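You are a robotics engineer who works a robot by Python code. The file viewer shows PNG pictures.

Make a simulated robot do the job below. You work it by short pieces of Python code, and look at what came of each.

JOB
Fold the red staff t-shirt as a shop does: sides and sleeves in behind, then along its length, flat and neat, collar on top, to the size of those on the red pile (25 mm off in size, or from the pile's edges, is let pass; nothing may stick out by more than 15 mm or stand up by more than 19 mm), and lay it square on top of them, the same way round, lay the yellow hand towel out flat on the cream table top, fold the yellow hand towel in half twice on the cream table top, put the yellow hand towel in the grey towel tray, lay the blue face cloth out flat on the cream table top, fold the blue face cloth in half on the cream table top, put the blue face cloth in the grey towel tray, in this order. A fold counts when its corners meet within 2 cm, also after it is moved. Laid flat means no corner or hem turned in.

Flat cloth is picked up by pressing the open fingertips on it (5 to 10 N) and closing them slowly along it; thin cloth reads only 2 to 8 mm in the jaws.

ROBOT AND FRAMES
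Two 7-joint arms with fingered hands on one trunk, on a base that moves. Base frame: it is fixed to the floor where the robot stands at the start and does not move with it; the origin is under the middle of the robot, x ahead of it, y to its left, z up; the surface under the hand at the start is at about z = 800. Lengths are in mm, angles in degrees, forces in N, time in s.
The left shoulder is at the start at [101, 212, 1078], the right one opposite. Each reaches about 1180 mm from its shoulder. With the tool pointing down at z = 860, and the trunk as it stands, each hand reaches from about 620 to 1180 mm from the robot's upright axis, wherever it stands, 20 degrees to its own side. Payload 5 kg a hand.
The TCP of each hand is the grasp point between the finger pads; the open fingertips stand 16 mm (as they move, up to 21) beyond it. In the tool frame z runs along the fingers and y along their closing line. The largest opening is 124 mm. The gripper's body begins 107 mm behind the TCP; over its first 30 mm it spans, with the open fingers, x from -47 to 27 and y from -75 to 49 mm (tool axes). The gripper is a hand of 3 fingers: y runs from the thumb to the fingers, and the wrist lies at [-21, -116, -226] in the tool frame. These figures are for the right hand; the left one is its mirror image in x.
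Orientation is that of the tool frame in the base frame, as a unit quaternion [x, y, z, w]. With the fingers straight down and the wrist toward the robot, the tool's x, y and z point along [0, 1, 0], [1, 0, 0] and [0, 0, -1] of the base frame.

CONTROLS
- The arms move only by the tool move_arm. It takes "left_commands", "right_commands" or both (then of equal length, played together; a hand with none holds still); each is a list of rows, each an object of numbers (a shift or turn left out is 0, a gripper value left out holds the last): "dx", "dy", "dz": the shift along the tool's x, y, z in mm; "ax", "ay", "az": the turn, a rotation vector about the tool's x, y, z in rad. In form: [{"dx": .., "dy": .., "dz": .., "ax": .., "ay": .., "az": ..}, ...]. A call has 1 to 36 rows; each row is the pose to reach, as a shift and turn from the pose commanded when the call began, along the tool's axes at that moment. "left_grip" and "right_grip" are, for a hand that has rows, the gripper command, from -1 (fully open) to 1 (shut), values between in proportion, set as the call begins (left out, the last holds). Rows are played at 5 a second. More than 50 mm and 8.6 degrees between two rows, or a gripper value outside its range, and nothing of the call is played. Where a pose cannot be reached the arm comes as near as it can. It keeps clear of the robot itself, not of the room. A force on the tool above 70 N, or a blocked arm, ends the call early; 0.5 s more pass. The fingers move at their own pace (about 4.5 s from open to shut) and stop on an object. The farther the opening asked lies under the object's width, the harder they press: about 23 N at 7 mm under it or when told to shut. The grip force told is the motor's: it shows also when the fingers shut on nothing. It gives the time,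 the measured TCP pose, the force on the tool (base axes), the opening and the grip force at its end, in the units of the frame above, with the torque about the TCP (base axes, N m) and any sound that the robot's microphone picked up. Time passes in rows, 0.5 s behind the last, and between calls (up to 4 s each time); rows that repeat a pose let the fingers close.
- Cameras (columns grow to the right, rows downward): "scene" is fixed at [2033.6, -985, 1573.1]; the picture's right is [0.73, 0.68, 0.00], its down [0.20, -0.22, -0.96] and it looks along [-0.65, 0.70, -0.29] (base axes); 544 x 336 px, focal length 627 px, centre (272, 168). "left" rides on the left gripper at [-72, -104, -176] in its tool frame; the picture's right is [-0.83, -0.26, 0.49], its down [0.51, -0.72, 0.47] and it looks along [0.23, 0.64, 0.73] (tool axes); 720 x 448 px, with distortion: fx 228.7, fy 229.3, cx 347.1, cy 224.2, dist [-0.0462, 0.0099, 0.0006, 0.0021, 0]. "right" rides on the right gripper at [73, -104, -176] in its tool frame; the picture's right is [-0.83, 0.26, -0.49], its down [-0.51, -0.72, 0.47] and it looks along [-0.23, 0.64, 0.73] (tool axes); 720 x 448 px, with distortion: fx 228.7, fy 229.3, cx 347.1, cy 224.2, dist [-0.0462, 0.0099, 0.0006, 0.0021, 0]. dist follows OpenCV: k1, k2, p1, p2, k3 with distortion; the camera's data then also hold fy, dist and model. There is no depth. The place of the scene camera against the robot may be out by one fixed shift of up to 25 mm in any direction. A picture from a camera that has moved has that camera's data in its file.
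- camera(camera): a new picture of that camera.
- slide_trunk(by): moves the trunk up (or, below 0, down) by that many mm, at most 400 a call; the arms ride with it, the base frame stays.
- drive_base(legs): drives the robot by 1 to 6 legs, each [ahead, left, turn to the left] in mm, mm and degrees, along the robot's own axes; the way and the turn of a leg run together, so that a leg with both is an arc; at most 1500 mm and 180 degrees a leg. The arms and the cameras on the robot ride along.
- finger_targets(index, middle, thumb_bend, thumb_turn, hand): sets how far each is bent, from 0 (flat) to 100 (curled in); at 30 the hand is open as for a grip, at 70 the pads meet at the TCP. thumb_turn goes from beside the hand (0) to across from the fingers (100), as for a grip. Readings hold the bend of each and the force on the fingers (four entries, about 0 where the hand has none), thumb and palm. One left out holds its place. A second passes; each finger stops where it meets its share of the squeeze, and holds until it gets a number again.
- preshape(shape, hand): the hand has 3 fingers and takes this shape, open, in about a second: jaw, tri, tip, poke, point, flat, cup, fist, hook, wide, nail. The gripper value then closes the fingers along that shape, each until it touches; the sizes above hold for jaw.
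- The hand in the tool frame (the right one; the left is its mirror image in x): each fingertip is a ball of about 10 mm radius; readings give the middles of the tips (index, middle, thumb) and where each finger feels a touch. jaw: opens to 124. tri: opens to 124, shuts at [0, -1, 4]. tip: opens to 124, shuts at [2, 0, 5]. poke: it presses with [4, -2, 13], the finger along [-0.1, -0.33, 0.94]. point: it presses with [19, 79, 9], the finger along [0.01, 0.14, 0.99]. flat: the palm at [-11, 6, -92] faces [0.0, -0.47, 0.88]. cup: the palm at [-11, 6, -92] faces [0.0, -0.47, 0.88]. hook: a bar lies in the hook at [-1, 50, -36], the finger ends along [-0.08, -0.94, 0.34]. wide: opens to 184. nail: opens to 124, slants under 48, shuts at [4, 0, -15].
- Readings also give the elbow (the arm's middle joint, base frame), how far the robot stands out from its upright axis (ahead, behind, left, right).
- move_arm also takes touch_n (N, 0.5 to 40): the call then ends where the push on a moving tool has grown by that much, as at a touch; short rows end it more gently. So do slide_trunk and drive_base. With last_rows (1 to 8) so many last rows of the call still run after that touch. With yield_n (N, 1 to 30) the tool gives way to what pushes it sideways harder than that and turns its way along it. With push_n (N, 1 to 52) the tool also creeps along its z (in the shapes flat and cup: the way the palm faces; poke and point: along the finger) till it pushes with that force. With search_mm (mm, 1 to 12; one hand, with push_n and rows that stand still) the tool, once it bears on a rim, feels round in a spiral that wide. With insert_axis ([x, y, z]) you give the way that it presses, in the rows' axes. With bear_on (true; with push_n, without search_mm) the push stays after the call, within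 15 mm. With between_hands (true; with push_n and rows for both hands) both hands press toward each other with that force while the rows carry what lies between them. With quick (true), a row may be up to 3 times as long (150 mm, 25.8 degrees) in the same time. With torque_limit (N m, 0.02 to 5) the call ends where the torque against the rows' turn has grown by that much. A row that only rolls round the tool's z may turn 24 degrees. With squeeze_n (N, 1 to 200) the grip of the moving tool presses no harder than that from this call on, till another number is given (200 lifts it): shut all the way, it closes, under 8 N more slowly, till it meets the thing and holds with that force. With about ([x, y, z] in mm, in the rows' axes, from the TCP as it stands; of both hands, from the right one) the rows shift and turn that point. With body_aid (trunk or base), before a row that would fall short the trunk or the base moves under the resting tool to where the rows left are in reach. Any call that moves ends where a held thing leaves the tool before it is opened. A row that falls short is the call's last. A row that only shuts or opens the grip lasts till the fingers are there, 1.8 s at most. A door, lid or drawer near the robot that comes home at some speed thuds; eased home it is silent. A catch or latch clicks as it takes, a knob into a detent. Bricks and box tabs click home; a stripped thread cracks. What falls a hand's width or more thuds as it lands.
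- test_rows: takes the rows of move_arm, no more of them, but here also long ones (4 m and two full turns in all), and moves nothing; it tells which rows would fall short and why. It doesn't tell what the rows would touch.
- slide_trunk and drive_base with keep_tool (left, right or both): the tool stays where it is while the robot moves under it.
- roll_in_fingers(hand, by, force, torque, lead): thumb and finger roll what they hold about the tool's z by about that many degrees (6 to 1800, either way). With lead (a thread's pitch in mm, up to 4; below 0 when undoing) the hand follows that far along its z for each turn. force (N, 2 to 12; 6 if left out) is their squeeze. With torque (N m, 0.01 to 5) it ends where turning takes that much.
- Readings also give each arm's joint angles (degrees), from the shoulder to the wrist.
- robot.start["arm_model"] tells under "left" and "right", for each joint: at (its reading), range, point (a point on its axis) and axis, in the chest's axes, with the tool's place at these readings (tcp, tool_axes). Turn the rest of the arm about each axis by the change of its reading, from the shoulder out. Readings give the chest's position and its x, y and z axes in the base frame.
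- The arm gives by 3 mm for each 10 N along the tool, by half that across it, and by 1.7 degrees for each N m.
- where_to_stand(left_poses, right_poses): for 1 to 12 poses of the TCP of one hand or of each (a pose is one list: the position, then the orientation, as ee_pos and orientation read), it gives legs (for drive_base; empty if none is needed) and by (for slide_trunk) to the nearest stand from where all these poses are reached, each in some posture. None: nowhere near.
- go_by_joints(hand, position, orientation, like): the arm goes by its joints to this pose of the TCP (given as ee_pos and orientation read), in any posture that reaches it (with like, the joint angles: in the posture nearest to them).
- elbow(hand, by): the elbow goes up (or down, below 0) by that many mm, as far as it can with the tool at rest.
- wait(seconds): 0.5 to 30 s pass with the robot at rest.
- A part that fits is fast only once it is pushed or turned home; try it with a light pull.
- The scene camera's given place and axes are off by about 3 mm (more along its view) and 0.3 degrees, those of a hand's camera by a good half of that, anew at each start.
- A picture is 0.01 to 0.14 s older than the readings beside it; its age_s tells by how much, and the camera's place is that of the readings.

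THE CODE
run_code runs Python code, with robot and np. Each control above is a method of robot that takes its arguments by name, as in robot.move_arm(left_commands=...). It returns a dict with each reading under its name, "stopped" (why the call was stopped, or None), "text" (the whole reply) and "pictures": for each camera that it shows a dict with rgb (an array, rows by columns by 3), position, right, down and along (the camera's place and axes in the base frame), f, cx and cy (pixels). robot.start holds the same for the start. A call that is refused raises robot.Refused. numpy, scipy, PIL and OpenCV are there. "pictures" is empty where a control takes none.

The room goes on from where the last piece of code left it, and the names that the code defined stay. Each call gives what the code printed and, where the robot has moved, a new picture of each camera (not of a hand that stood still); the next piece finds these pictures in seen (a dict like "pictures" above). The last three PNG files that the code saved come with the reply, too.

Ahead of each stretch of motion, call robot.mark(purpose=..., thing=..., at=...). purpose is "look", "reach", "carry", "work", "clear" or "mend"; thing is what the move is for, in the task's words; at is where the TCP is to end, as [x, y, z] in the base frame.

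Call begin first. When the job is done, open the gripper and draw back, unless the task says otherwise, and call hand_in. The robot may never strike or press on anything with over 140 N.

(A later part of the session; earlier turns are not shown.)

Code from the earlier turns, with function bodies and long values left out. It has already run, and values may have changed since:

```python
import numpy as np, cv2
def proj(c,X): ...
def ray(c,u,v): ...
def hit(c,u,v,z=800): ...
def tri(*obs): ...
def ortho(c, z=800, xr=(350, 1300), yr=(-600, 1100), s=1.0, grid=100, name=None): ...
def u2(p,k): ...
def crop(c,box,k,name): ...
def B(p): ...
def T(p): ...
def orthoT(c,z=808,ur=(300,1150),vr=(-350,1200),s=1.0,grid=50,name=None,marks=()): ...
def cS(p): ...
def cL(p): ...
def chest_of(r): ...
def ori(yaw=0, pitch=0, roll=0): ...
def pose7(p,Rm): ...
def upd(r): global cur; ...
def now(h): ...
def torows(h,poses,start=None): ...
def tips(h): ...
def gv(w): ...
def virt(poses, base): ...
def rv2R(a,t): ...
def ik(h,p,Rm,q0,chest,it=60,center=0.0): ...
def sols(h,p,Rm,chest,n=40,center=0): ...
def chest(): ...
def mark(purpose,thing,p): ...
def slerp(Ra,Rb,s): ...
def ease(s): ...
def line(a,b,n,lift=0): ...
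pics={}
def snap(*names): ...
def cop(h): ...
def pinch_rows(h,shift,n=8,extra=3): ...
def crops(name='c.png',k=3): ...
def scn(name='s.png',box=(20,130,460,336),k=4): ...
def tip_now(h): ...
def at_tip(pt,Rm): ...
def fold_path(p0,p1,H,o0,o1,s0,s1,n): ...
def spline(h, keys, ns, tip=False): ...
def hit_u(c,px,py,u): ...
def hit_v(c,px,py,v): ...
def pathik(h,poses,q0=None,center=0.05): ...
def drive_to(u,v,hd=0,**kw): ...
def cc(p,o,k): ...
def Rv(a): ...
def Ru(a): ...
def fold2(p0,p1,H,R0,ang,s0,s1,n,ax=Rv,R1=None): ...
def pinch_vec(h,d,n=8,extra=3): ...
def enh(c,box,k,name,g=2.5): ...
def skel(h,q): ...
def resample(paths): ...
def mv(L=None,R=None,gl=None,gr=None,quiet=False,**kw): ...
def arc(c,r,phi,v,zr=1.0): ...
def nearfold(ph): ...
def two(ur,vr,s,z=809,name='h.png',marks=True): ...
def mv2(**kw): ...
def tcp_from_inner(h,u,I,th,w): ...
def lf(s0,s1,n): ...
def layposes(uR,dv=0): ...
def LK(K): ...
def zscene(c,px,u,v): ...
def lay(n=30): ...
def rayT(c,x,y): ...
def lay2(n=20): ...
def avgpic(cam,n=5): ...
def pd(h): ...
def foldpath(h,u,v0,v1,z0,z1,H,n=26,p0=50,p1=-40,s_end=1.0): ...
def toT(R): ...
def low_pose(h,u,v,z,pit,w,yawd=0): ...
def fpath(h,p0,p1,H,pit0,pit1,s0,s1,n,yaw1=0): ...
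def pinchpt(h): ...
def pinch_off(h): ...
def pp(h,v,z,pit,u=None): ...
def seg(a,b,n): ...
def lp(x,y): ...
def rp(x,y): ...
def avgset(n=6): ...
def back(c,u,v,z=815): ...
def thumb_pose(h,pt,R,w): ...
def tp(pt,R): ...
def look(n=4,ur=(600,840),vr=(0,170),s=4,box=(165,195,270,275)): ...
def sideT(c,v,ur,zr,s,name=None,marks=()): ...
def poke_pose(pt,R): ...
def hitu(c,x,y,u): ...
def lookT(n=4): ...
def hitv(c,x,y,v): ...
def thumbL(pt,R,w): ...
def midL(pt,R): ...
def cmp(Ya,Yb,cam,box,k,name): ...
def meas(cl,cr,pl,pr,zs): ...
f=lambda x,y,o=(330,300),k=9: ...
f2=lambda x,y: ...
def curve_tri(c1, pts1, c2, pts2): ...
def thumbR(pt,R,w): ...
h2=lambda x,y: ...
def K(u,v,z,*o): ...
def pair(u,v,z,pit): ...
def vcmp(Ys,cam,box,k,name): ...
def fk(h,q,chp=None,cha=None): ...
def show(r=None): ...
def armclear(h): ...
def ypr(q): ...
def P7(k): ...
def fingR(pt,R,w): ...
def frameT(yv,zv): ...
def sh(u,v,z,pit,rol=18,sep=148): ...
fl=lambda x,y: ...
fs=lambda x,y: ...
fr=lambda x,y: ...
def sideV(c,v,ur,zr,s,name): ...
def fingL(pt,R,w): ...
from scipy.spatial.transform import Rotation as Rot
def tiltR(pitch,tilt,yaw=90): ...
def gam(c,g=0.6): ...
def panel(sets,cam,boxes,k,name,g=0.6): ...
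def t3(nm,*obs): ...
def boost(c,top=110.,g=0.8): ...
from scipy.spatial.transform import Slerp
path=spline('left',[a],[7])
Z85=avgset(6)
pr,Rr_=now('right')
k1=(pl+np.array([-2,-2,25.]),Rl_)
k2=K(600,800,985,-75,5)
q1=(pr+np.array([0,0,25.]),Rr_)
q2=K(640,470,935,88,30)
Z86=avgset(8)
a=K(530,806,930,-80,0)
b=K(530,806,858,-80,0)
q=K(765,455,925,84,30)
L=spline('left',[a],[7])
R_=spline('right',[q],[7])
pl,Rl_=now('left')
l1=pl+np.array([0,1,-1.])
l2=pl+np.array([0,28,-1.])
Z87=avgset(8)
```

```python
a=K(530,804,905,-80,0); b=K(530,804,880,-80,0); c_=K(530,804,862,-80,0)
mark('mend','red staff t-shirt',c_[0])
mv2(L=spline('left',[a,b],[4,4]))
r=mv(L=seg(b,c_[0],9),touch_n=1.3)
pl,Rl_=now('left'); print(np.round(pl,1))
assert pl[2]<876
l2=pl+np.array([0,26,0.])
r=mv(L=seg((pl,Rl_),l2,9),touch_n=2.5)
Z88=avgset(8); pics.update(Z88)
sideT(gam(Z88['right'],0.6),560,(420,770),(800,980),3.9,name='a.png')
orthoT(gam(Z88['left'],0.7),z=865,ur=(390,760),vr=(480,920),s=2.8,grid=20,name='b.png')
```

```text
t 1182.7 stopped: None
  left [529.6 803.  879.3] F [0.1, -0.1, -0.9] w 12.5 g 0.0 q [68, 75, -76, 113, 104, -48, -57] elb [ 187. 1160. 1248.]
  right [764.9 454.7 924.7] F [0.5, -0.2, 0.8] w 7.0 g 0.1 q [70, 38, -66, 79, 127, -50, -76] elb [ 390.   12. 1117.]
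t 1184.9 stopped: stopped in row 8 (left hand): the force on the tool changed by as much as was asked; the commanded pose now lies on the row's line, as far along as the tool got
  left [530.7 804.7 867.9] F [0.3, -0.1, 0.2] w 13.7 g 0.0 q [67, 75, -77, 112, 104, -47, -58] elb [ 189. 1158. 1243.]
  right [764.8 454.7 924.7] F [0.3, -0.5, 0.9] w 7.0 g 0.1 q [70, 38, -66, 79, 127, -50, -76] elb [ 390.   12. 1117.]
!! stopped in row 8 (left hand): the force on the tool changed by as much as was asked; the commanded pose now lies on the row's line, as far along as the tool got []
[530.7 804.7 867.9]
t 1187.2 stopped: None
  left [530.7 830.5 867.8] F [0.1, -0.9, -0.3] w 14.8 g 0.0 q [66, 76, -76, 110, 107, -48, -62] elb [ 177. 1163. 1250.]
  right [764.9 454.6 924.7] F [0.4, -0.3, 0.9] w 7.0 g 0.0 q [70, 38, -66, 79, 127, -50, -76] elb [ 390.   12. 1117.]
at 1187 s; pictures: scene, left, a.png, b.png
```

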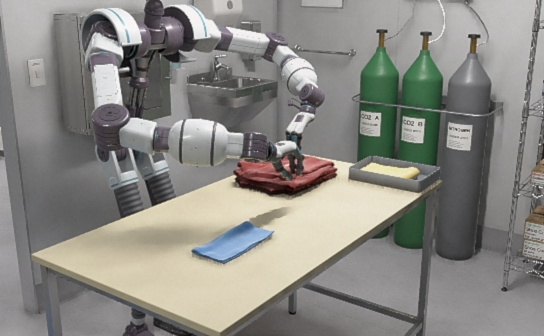

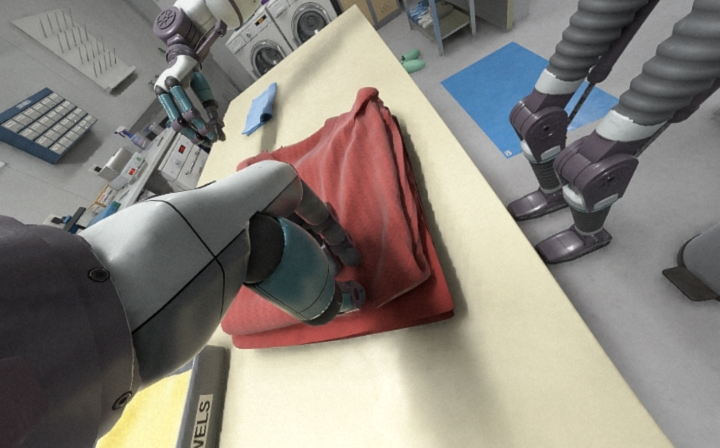

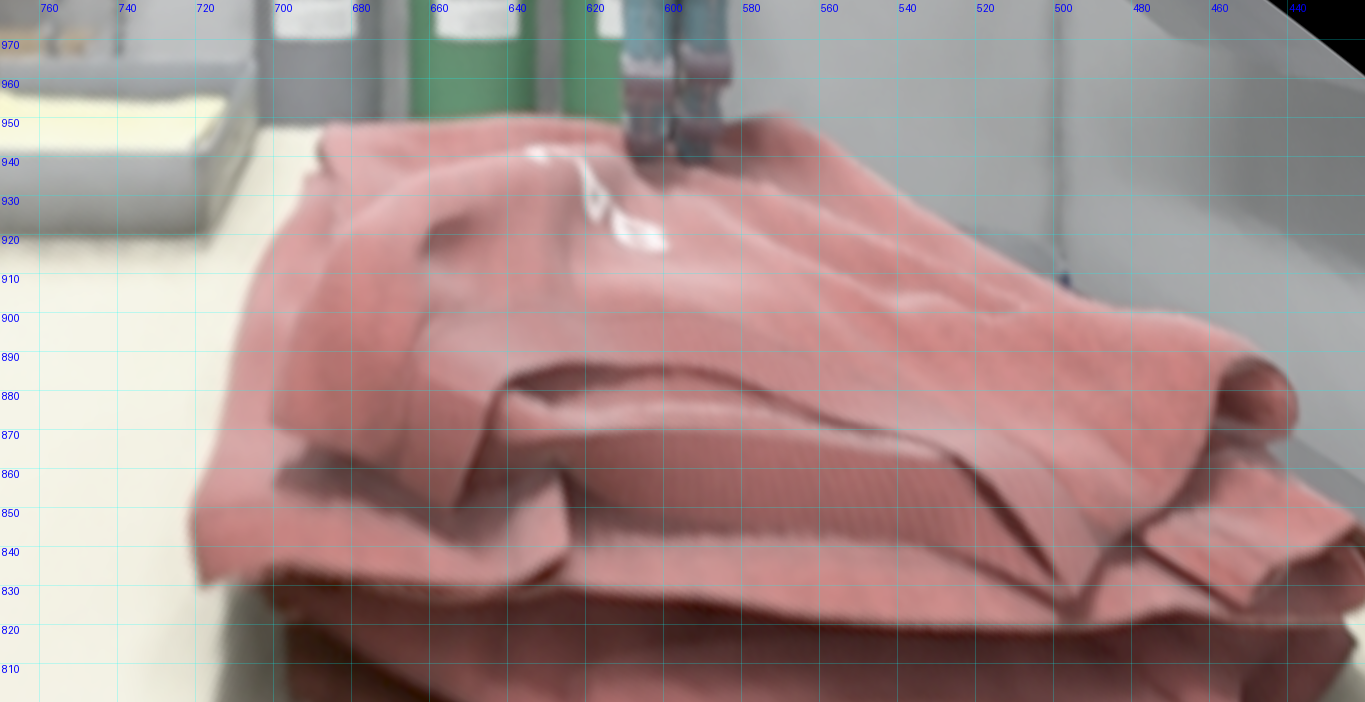

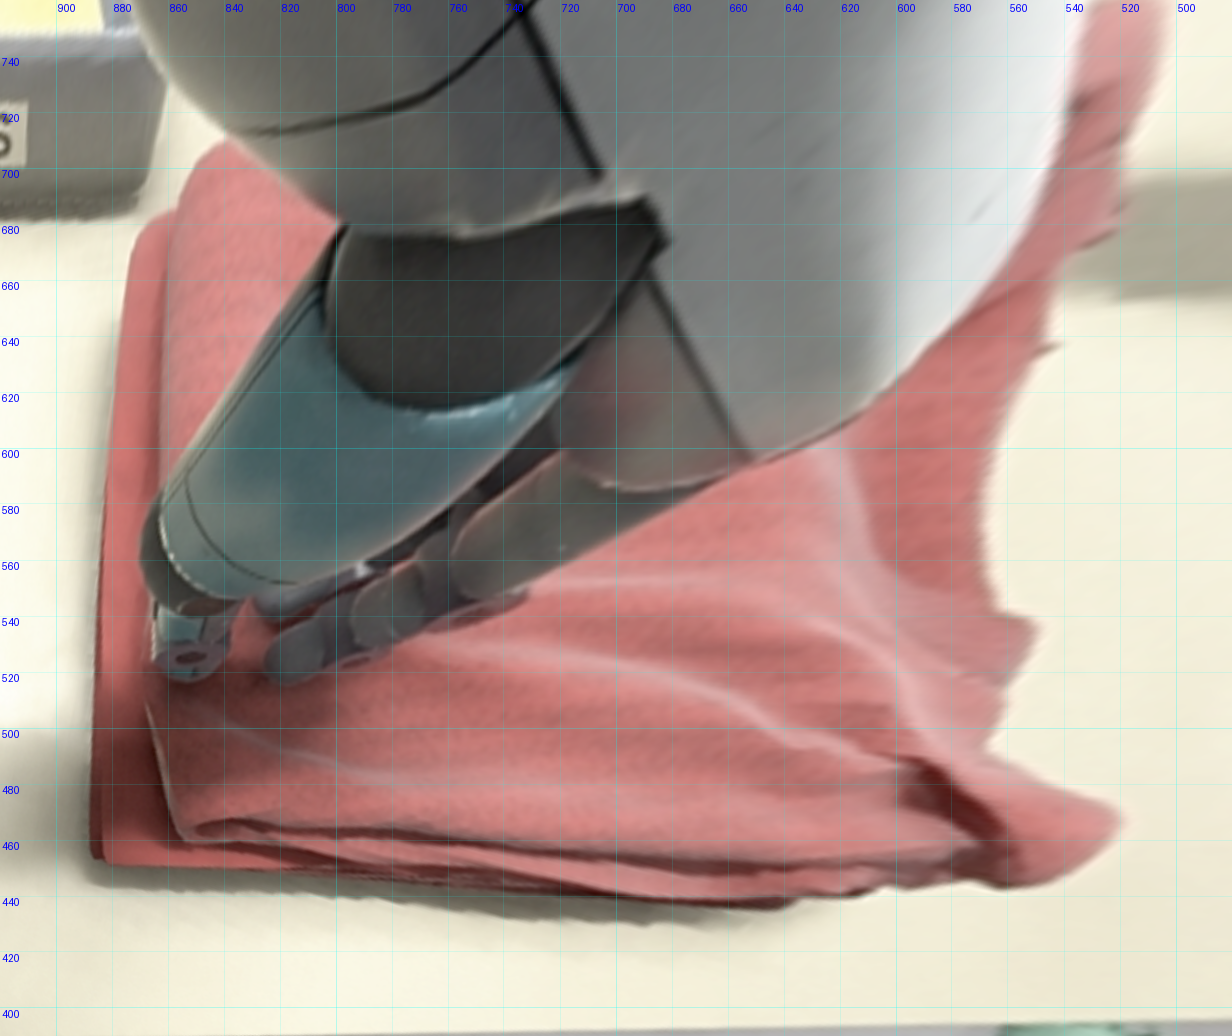

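```python
pl,Rl_=now('left')
k1=(pl+np.array([0,0,30.]),Rl_); k2=K(610,770,935,-50,0); k3=K(668,712,920,-75,0); k4=K(668,712,882,-80,0); k5=K(668,712,862,-80,0)
k2=K(610,770,935,-80,0)
path=spline('left',[k1,k2,k3,k4],[4,5,5,6])
print(robot.test_rows(left_commands=torows('left',path))['text'][:30])
mark('mend','red staff t-shirt',k5[0])
r=mv(L=path)
Z89=avgset(5)
r=mv(L=seg(k4,k5[0],9),touch_n=1.3)
pl,Rl_=now('left'); print(np.round(pl,1))
Z90=avgset(8); pics.update(Z90)
sideT(gam(Z90['right'],0.6),560,(420,770),(800,980),3.9,name='a.png')
crop(gam(Z90['left'],0.8),(200,60,520,380),3,'b.png')
```

```text
every row is in reach
left fin
t 1191.7 stopped: None
  left [667.7 711.8 882.5] F [0.1, -0.2, -0.9] w 13.3 g 0.1 q [74, 56, -74, 97, 100, -54, -51] elb [ 314. 1083. 1189.]
  right [765.  454.7 924.8] F [0.3, -0.3, 0.7] w 7.0 g 0.1 q [70, 38, -66, 78, 127, -50, -77] elb [ 389.   13. 1117.]
t 1193.8 stopped: stopped in row 8 (left hand): the force on the tool changed by as much as was asked; the commanded pose now lies on the row's line, as far along as the tool got
  left [667.6 711.5 868.1] F [0.1, -0.1, 0.1] w 14.8 g 0.1 q [73, 55, -74, 96, 99, -54, -52] elb [ 315. 1080. 1182.]
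  right [764.8 454.7 924.6] F [0.3, -0.3, 0.8] w 7.0 g 0.1 q [70, 38, -66, 78, 127, -50, -77] elb [ 389.   13. 1117.]
!! stopped in row 8 (left hand): the force on the tool changed by as much as was asked; the commanded pose now lies on the row's line, as far along as the tool got []
[667.6 711.5 868.1]
at 1194 s; pictures: scene, left, a.png, b.png
```

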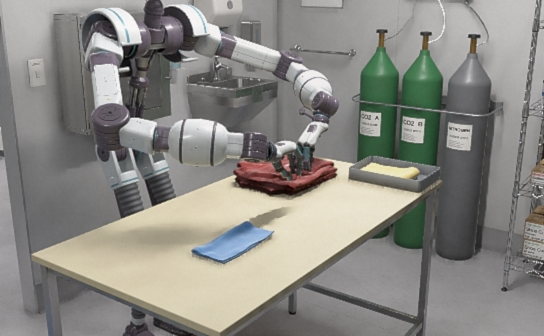

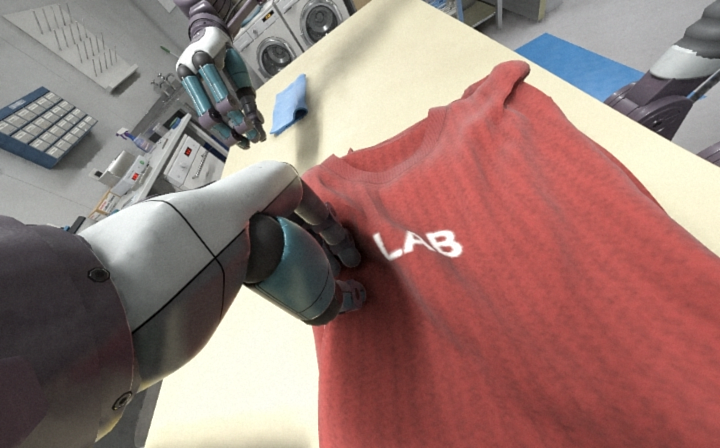

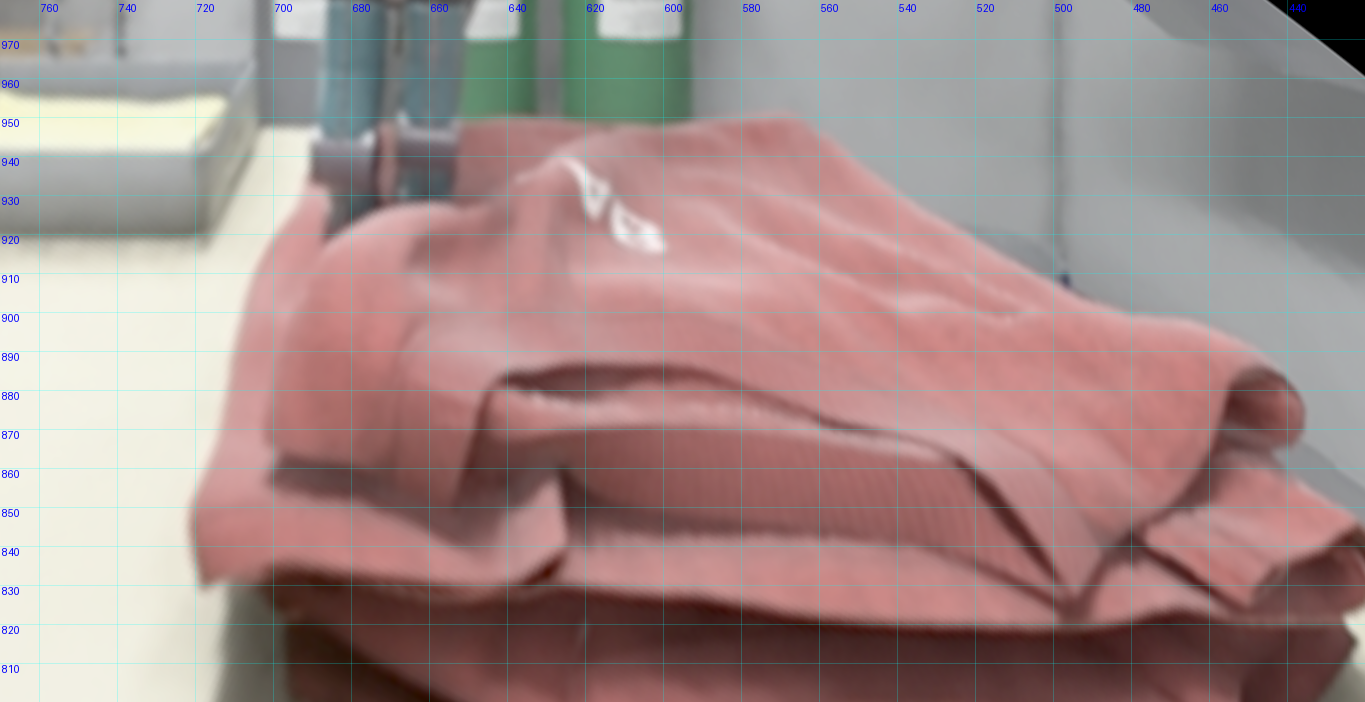

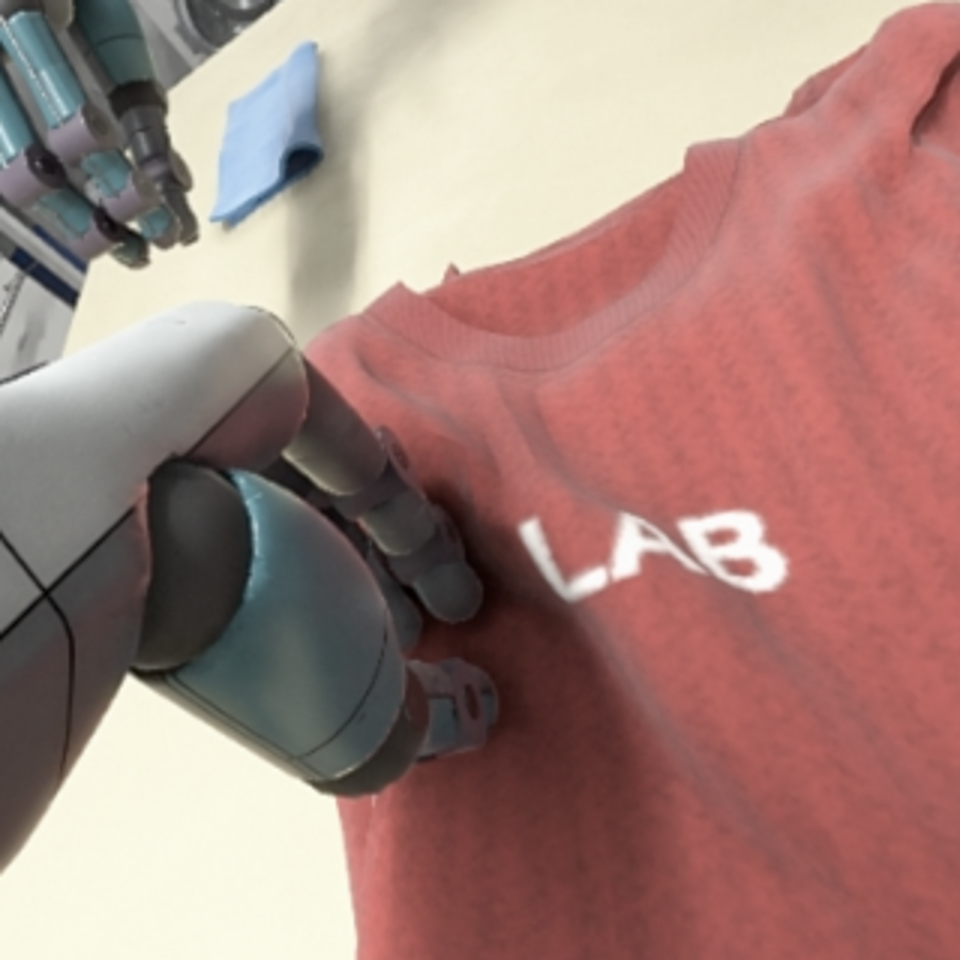

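```python
pl,Rl_=now('left')
l2=pl+np.array([24,-3,0.5])
mark('mend','red staff t-shirt',l2)
r=mv(L=seg((pl,Rl_),l2,9),touch_n=2.5)
Z91=avgset(8); pics.update(Z91)
sideT(gam(Z91['right'],0.6),560,(420,770),(800,980),3.9,name='a.png')
crop(gam(Z91['left'],0.8),(240,40,720,448),3,'b.png')
```

```text
t 1196.0 stopped: None
  left [691.8 708.7 868.5] F [-0.6, -0.1, -0.2] w 12.9 g 0.1 q [73, 53, -74, 92, 100, -55, -54] elb [ 330. 1067. 1177.]
  right [764.8 454.6 924.9] F [0.1, -0.3, 0.7] w 7.0 g 0.1 q [70, 38, -66, 78, 127, -50, -77] elb [ 389.   13. 1117.]
at 1196 s; pictures: scene, left, a.png, b.png
```

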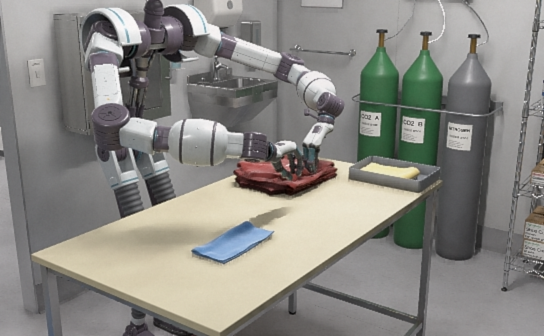

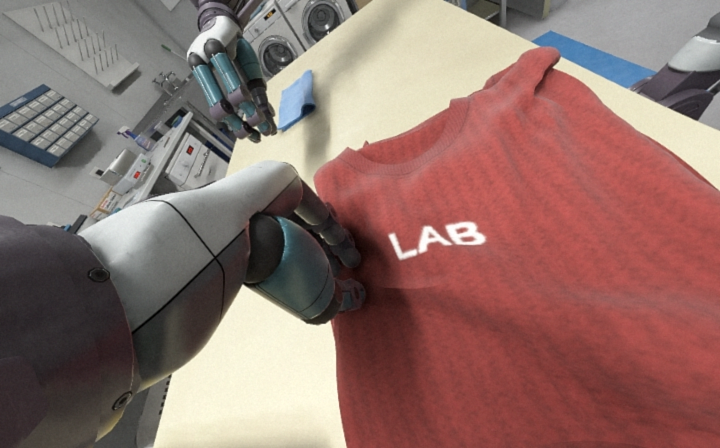

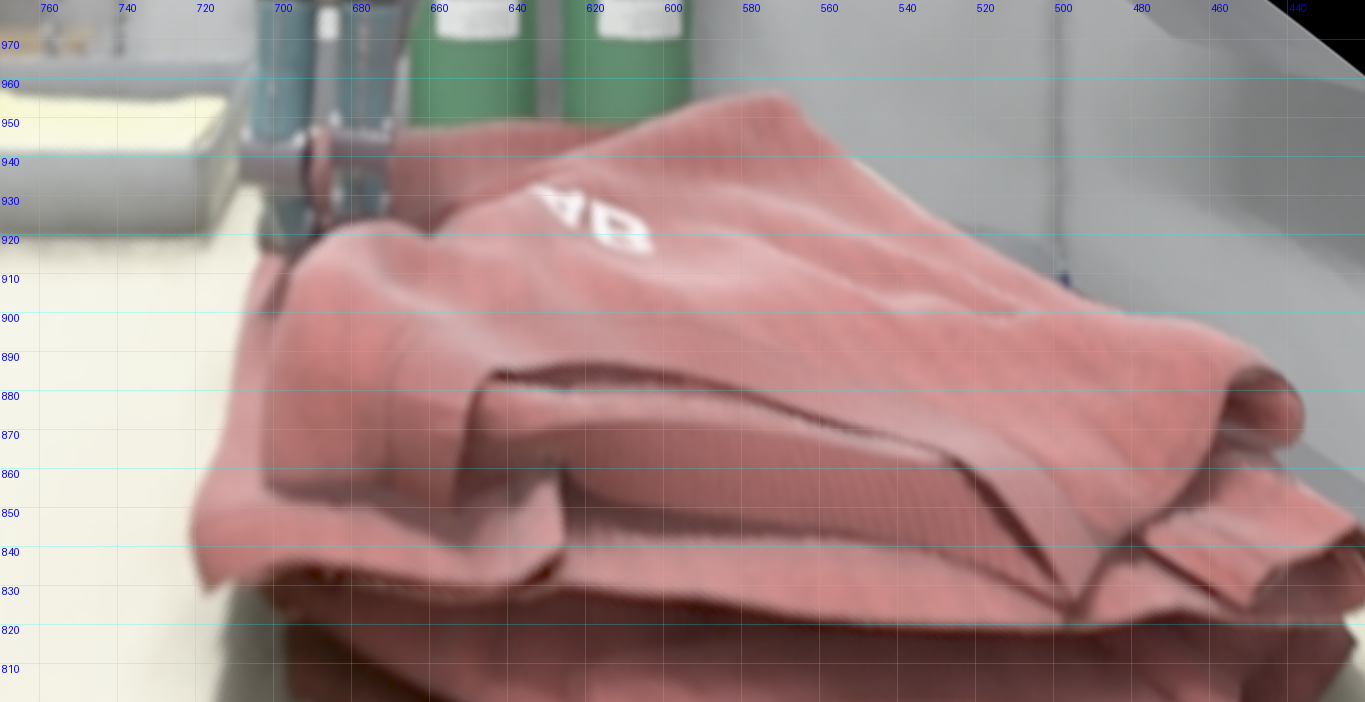

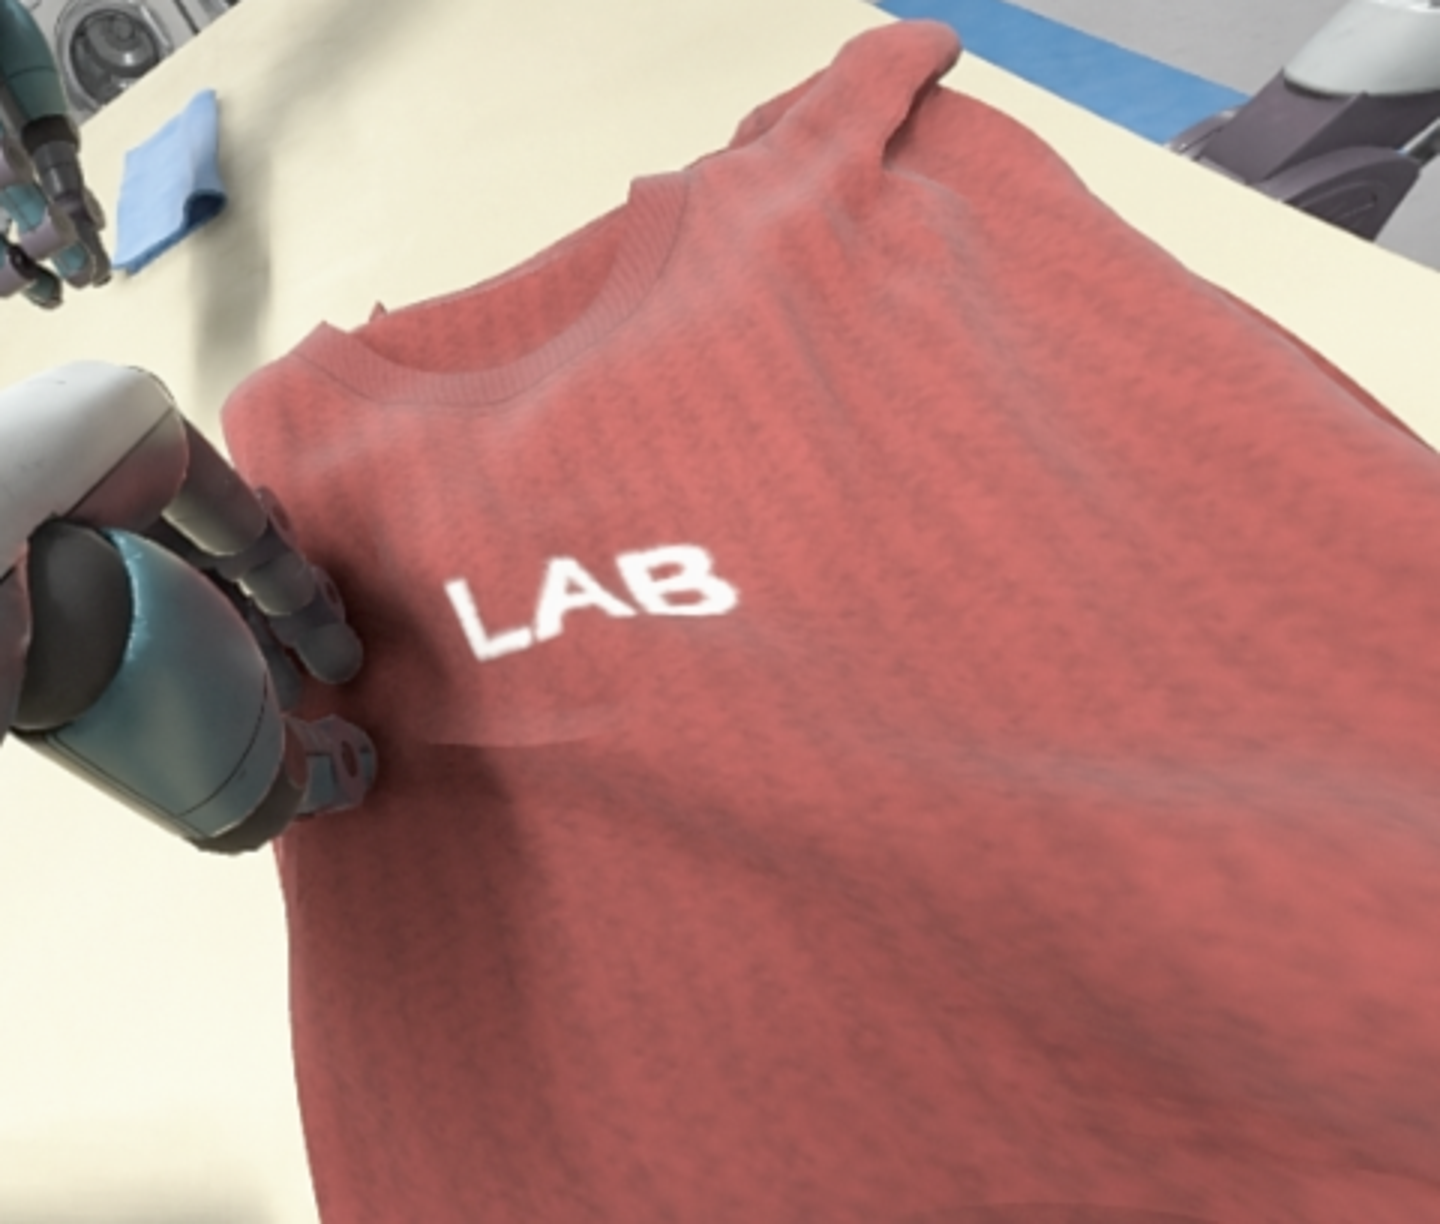

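```python
pl,Rl_=now('left'); W=60; Rl=ori(0,-46)
k1=(pl+np.array([0,0,28.]),Rl_); k2=K(735,690,950,-45,-18); k3=fingL(np.array([775,628,895.]),ori(-5,-42),W); k4=fingL(np.array([745,622,867.]),Rl,W)
path=spline('left',[k1,k2,k3,k4],[4,7,8,5])
q=K(760,400,925,84,30)
R_=spline('right',[q],[10]); R_=R_+[R_[-1]]*(len(path)-len(R_))
print(robot.test_rows(left_commands=torows('left',path),right_commands=torows('right',R_))['text'][:30])
mark('mend','red staff t-shirt',k4[0])
r=mv(L=path,R=R_,gl=gv(W))
print(np.round(tips('left')).tolist())
Z92=avgset(8); pics.update(Z92)
sideT(gam(Z92['right'],0.6),600,(420,790),(800,980),3.7,name='a.png')
orthoT(gam(Z92['left'],0.7),z=865,ur=(440,790),vr=(480,900),s=3,grid=20,name='b.png')
crop(gam(Z92['scene']),(225,135,345,200),11,'c.png')
```

```text
every row is in reach
left fin
t 1201.3 stopped: None
  left [721.  618.3 899.7] F [-0.1, 0.8, -1.0] w 59.9 g 0.0 q [87, 31, -83, 76, 81, -89, 44] elb [ 465.  922. 1202.]
  right [759.9 400.5 925. ] F [0.3, -0.3, 0.8] w 7.0 g 0.0 q [68, 42, -64, 78, 129, -54, -80] elb [ 369.  -13. 1122.]
[[745.0, 610.0, 868.0], [745.0, 634.0, 868.0], [690.0, 618.0, 927.0]]
at 1201 s; pictures: scene, right, left, a.png, b.png, c.png
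```

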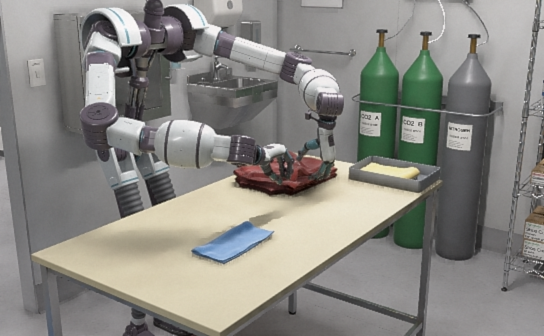

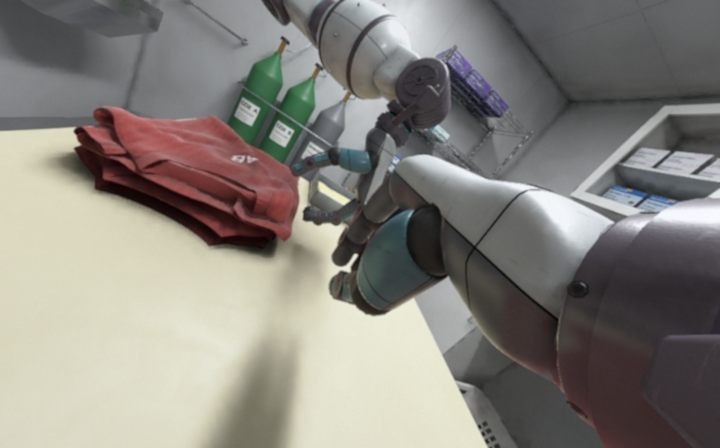

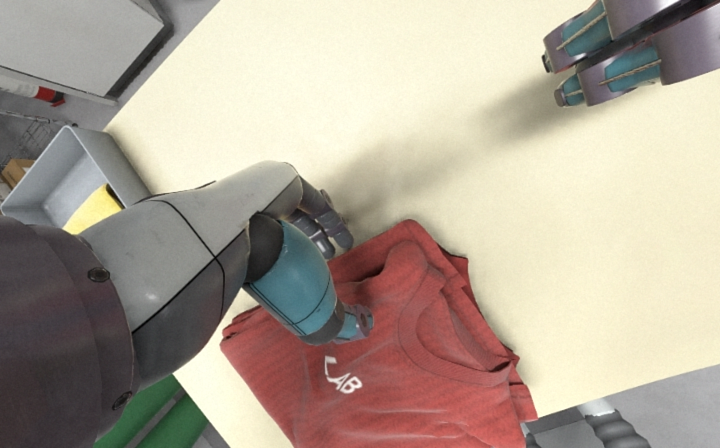

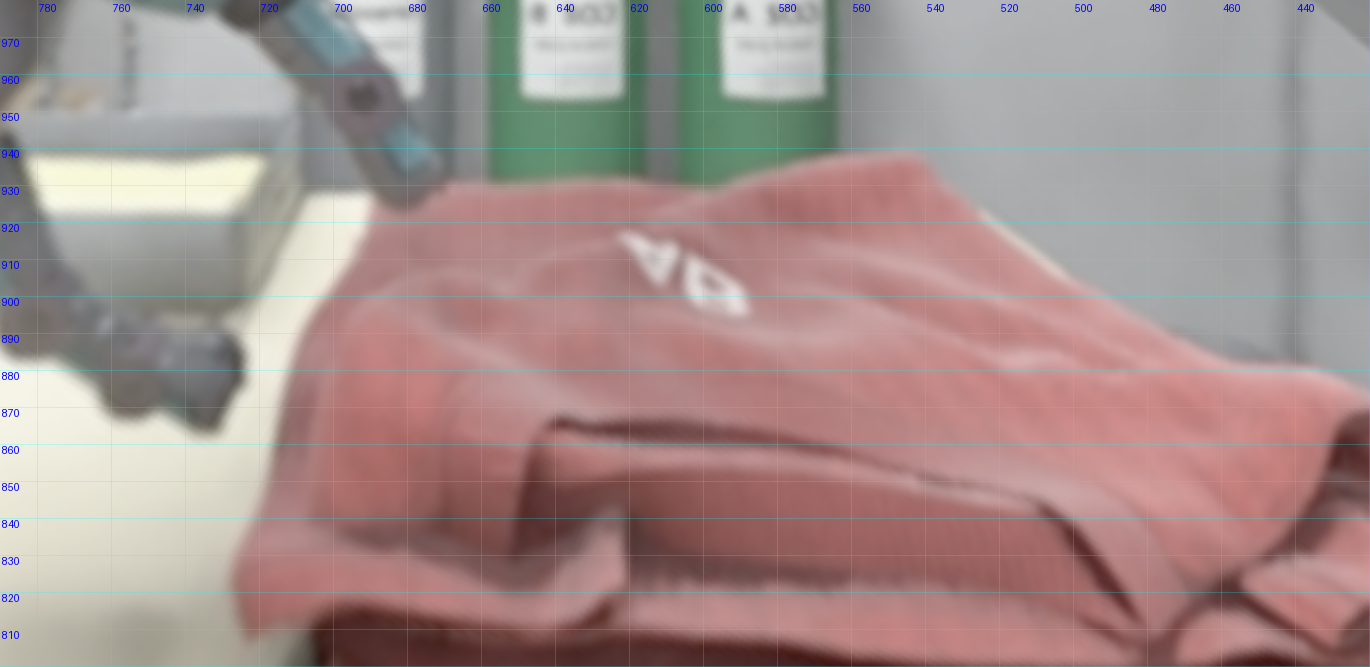

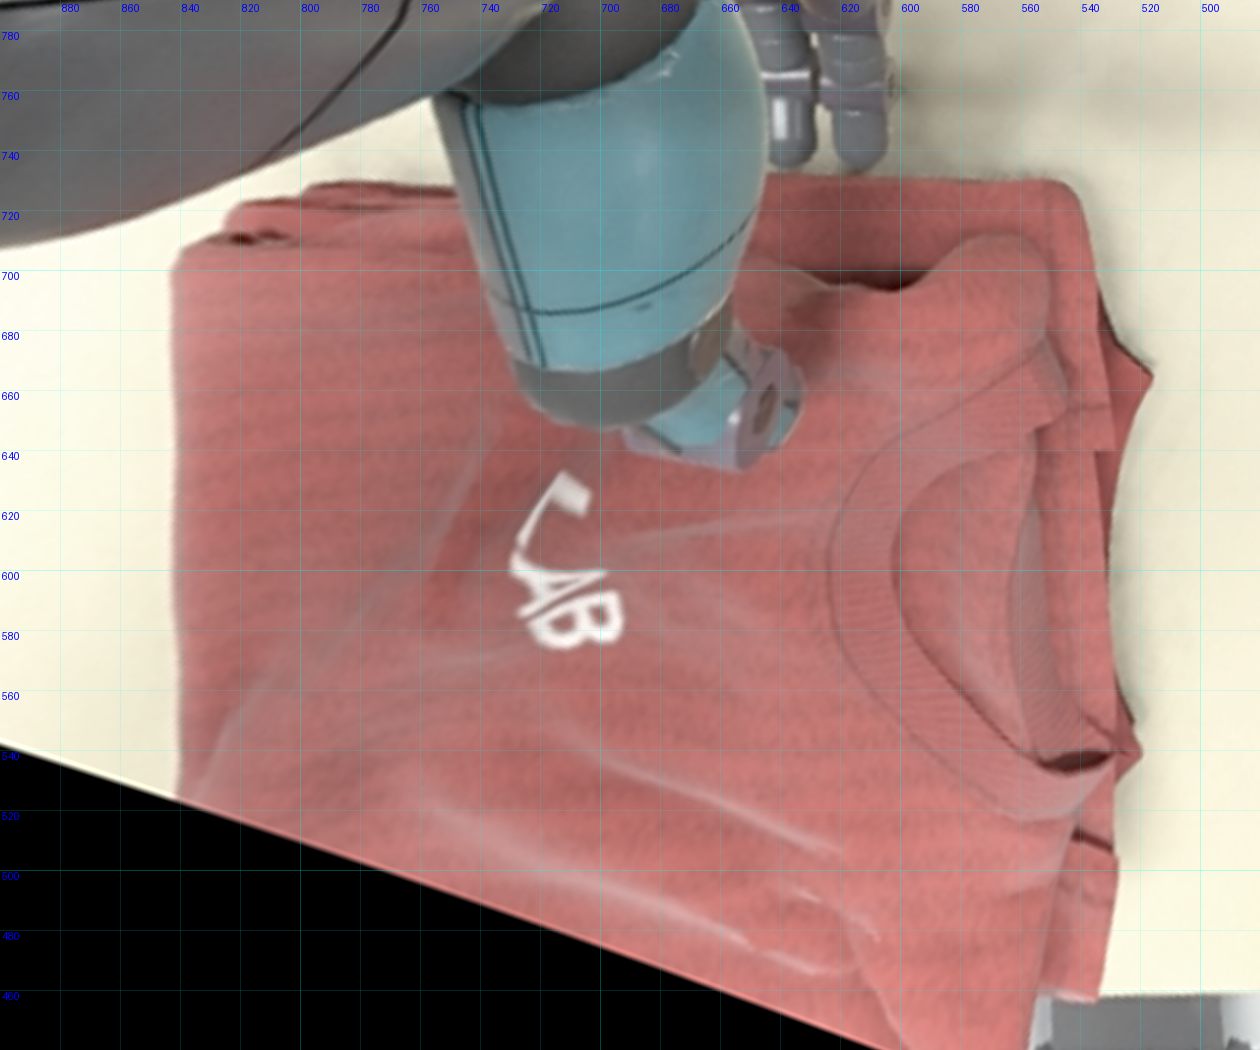

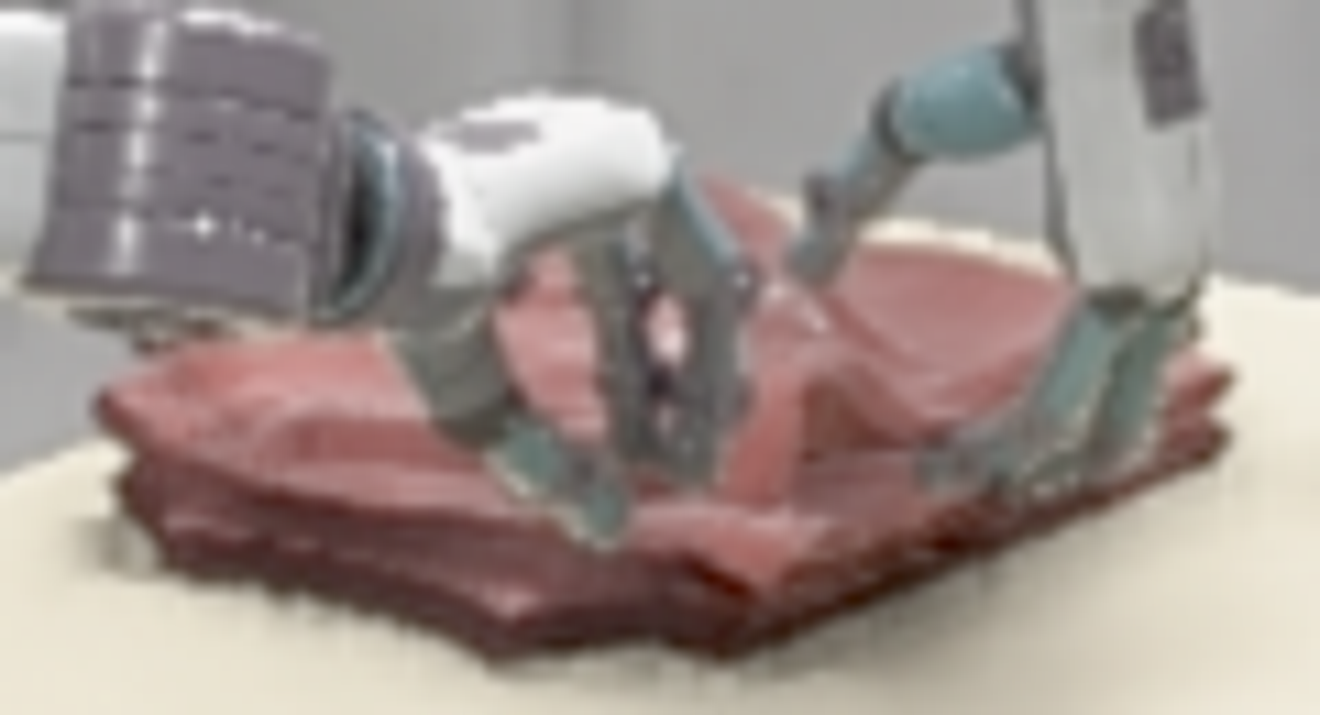

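```python
W=60; Rl=ori(0,-46)
k1=fingL(np.array([725,607,865.]),Rl,W); k2=fingL(np.array([664,605,866.]),Rl,W); k3=fingL(np.array([660,560,872.]),Rl,W)
path=spline('left',[k1],[3])+seg(k1,k2[0],8)+seg(k2,k3[0],8)
mark('mend','red staff t-shirt',k3[0])
r=mv(L=path)
print(np.round(tips('left')).tolist())
Z93=avgset(8); pics.update(Z93)
sideT(gam(Z93['right'],0.6),560,(420,790),(800,980),3.7,name='a.png')
orthoT(gam(Z93['left'],0.7),z=865,ur=(400,790),vr=(470,900),s=3,grid=20,name='b.png')
```

```text
t 1205.3 stopped: None
  left [634.9 556.9 904. ] F [-0.1, 1.0, -1.0] w 59.9 g 0.1 q [85, 32, -83, 91, 80, -91, 58] elb [ 455.  931. 1190.]
  right [759.9 400.5 925. ] F [0.3, -0.6, 0.8] w 7.0 g 0.0 q [69, 42, -64, 78, 129, -54, -80] elb [ 369.  -13. 1122.]
[[659.0, 548.0, 872.0], [659.0, 572.0, 872.0], [604.0, 557.0, 932.0]]
at 1205 s; pictures: scene, left, a.png, b.png
```

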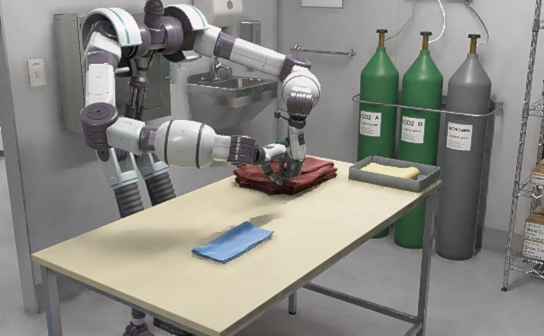

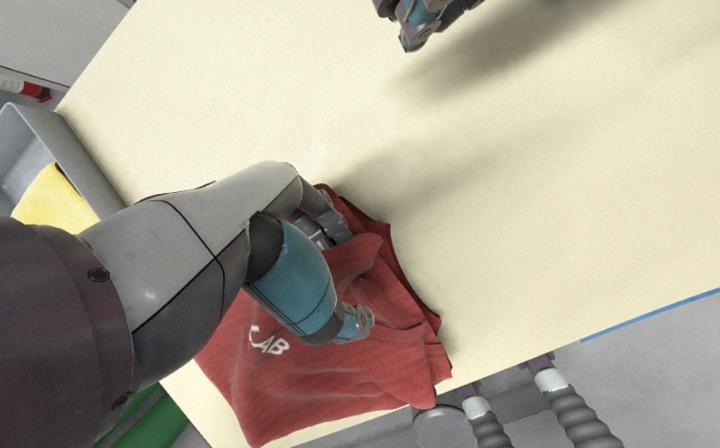

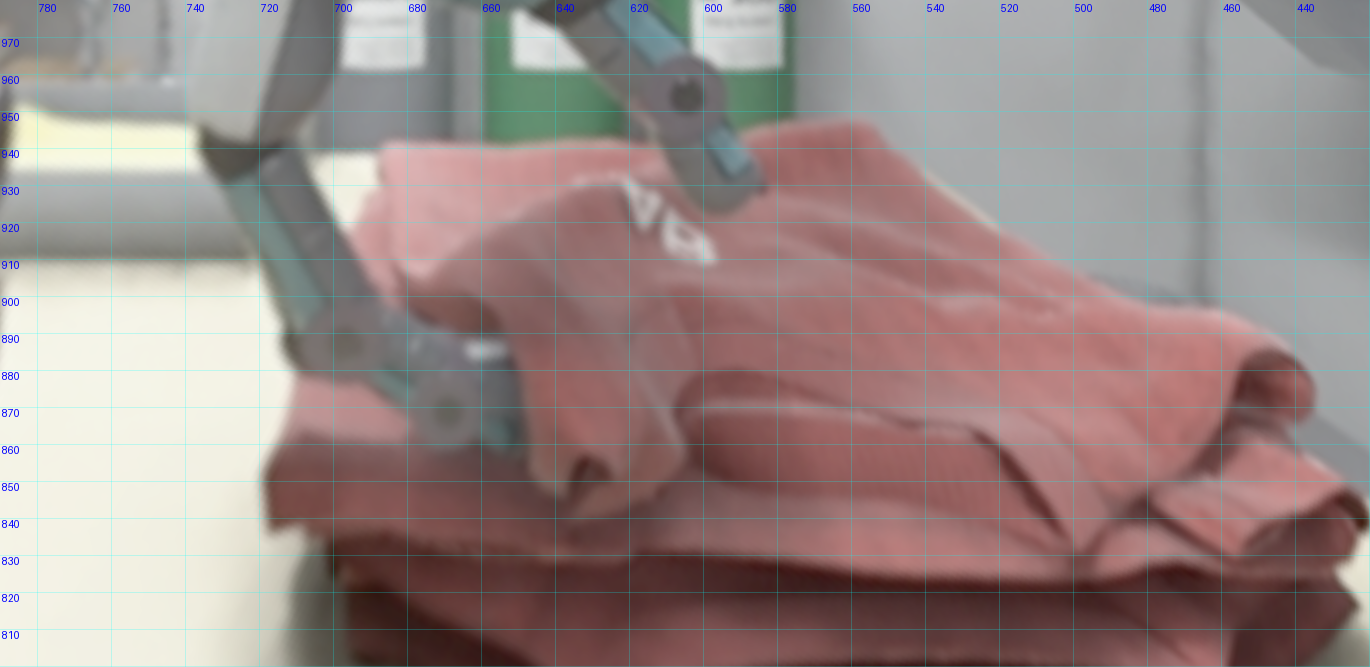

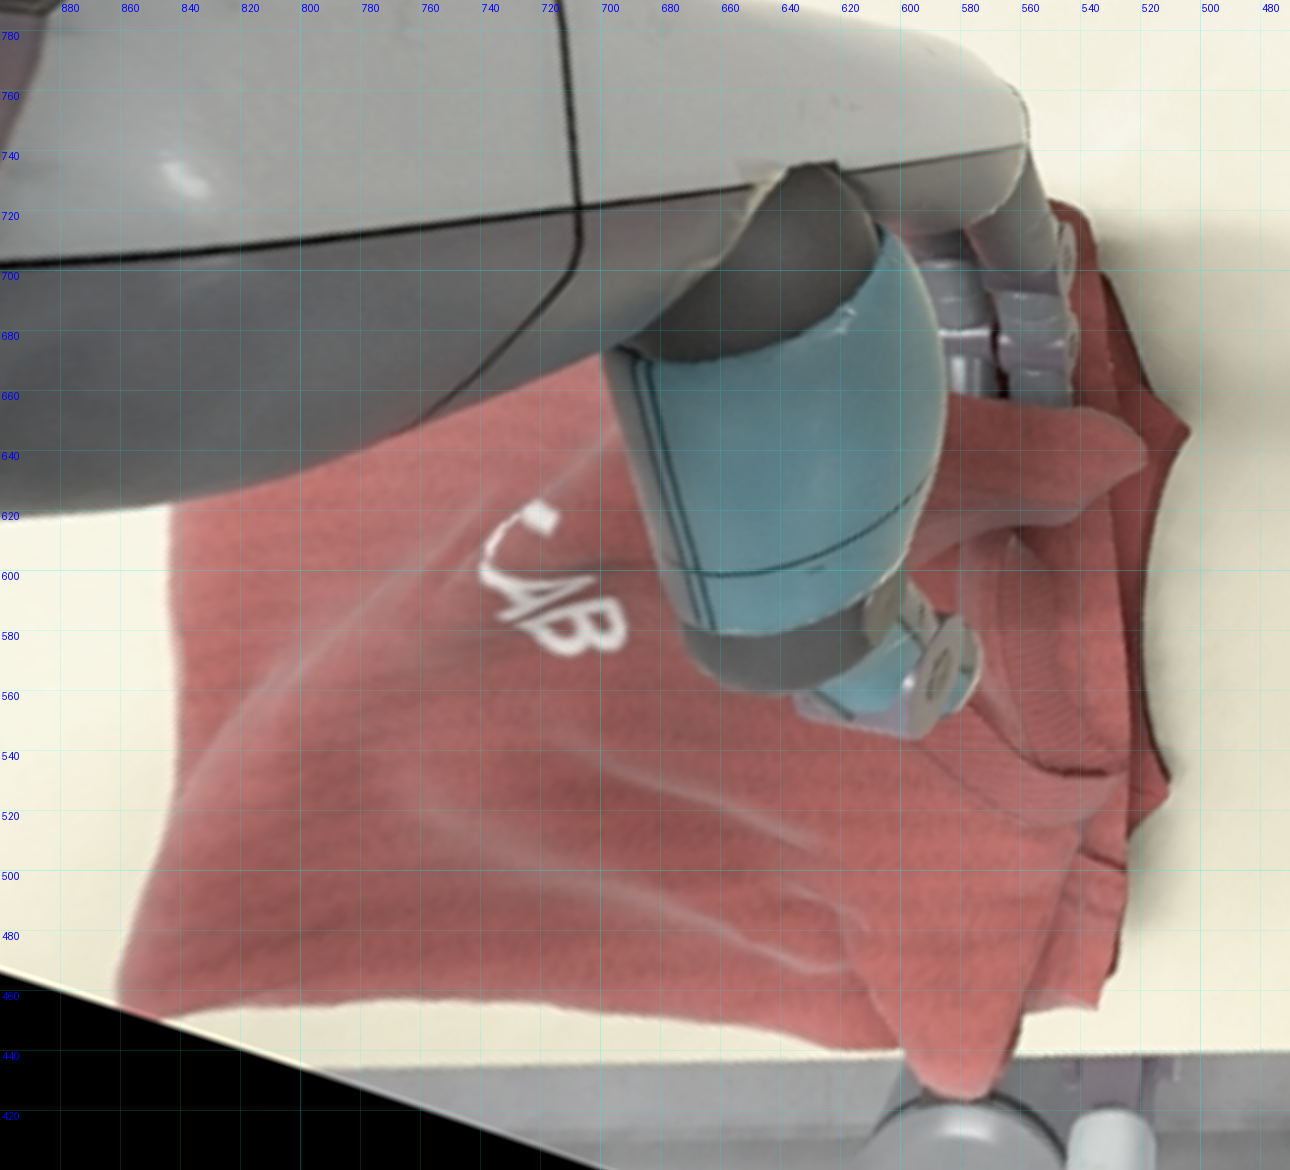

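```python
Rl=ori(0,-42)
ws=np.linspace(60,0,13)[1:]
R0=now('left')[1]; sl=Slerp([0,1],Rot.from_matrix([R0,Rl]))
P=[fingL(np.array([657,562,869.])+np.array([-4,2,-1.])*min(1,(i+1)/6),sl(min(1,(i+1)/5)).as_matrix(),w) for i,w in enumerate(ws)]
mark('mend','red staff t-shirt',P[-1][0])
r=mv(L=P+[P[-1]]*4,gl=1)
print(np.round(tips('left')).tolist(),pd('left'))
Z94=avgset(8); pics.update(Z94)
sideT(gam(Z94['right'],0.6),560,(520,790),(800,980),4.5,name='a.png')
orthoT(gam(Z94['left'],0.7),z=865,ur=(500,790),vr=(470,760),s=3.6,grid=20,name='b.png')
```

```text
t 1208.6 stopped: None
  left [648.2 560.9 878.4] F [-0.1, 0.8, -0.8] w 0.0 g 14.4 q [84, 33, -85, 90, 76, -86, 57] elb [ 452.  934. 1184.]
  right [760.  400.6 925. ] F [0.2, -0.4, 0.7] w 7.0 g 0.1 q [68, 42, -64, 78, 129, -54, -80] elb [ 369.  -13. 1122.]
[[648.0, 550.0, 871.0], [647.0, 575.0, 871.0], [633.0, 560.0, 885.0]] [23.1 25.1]
at 1209 s; pictures: scene, left, a.png, b.png
```

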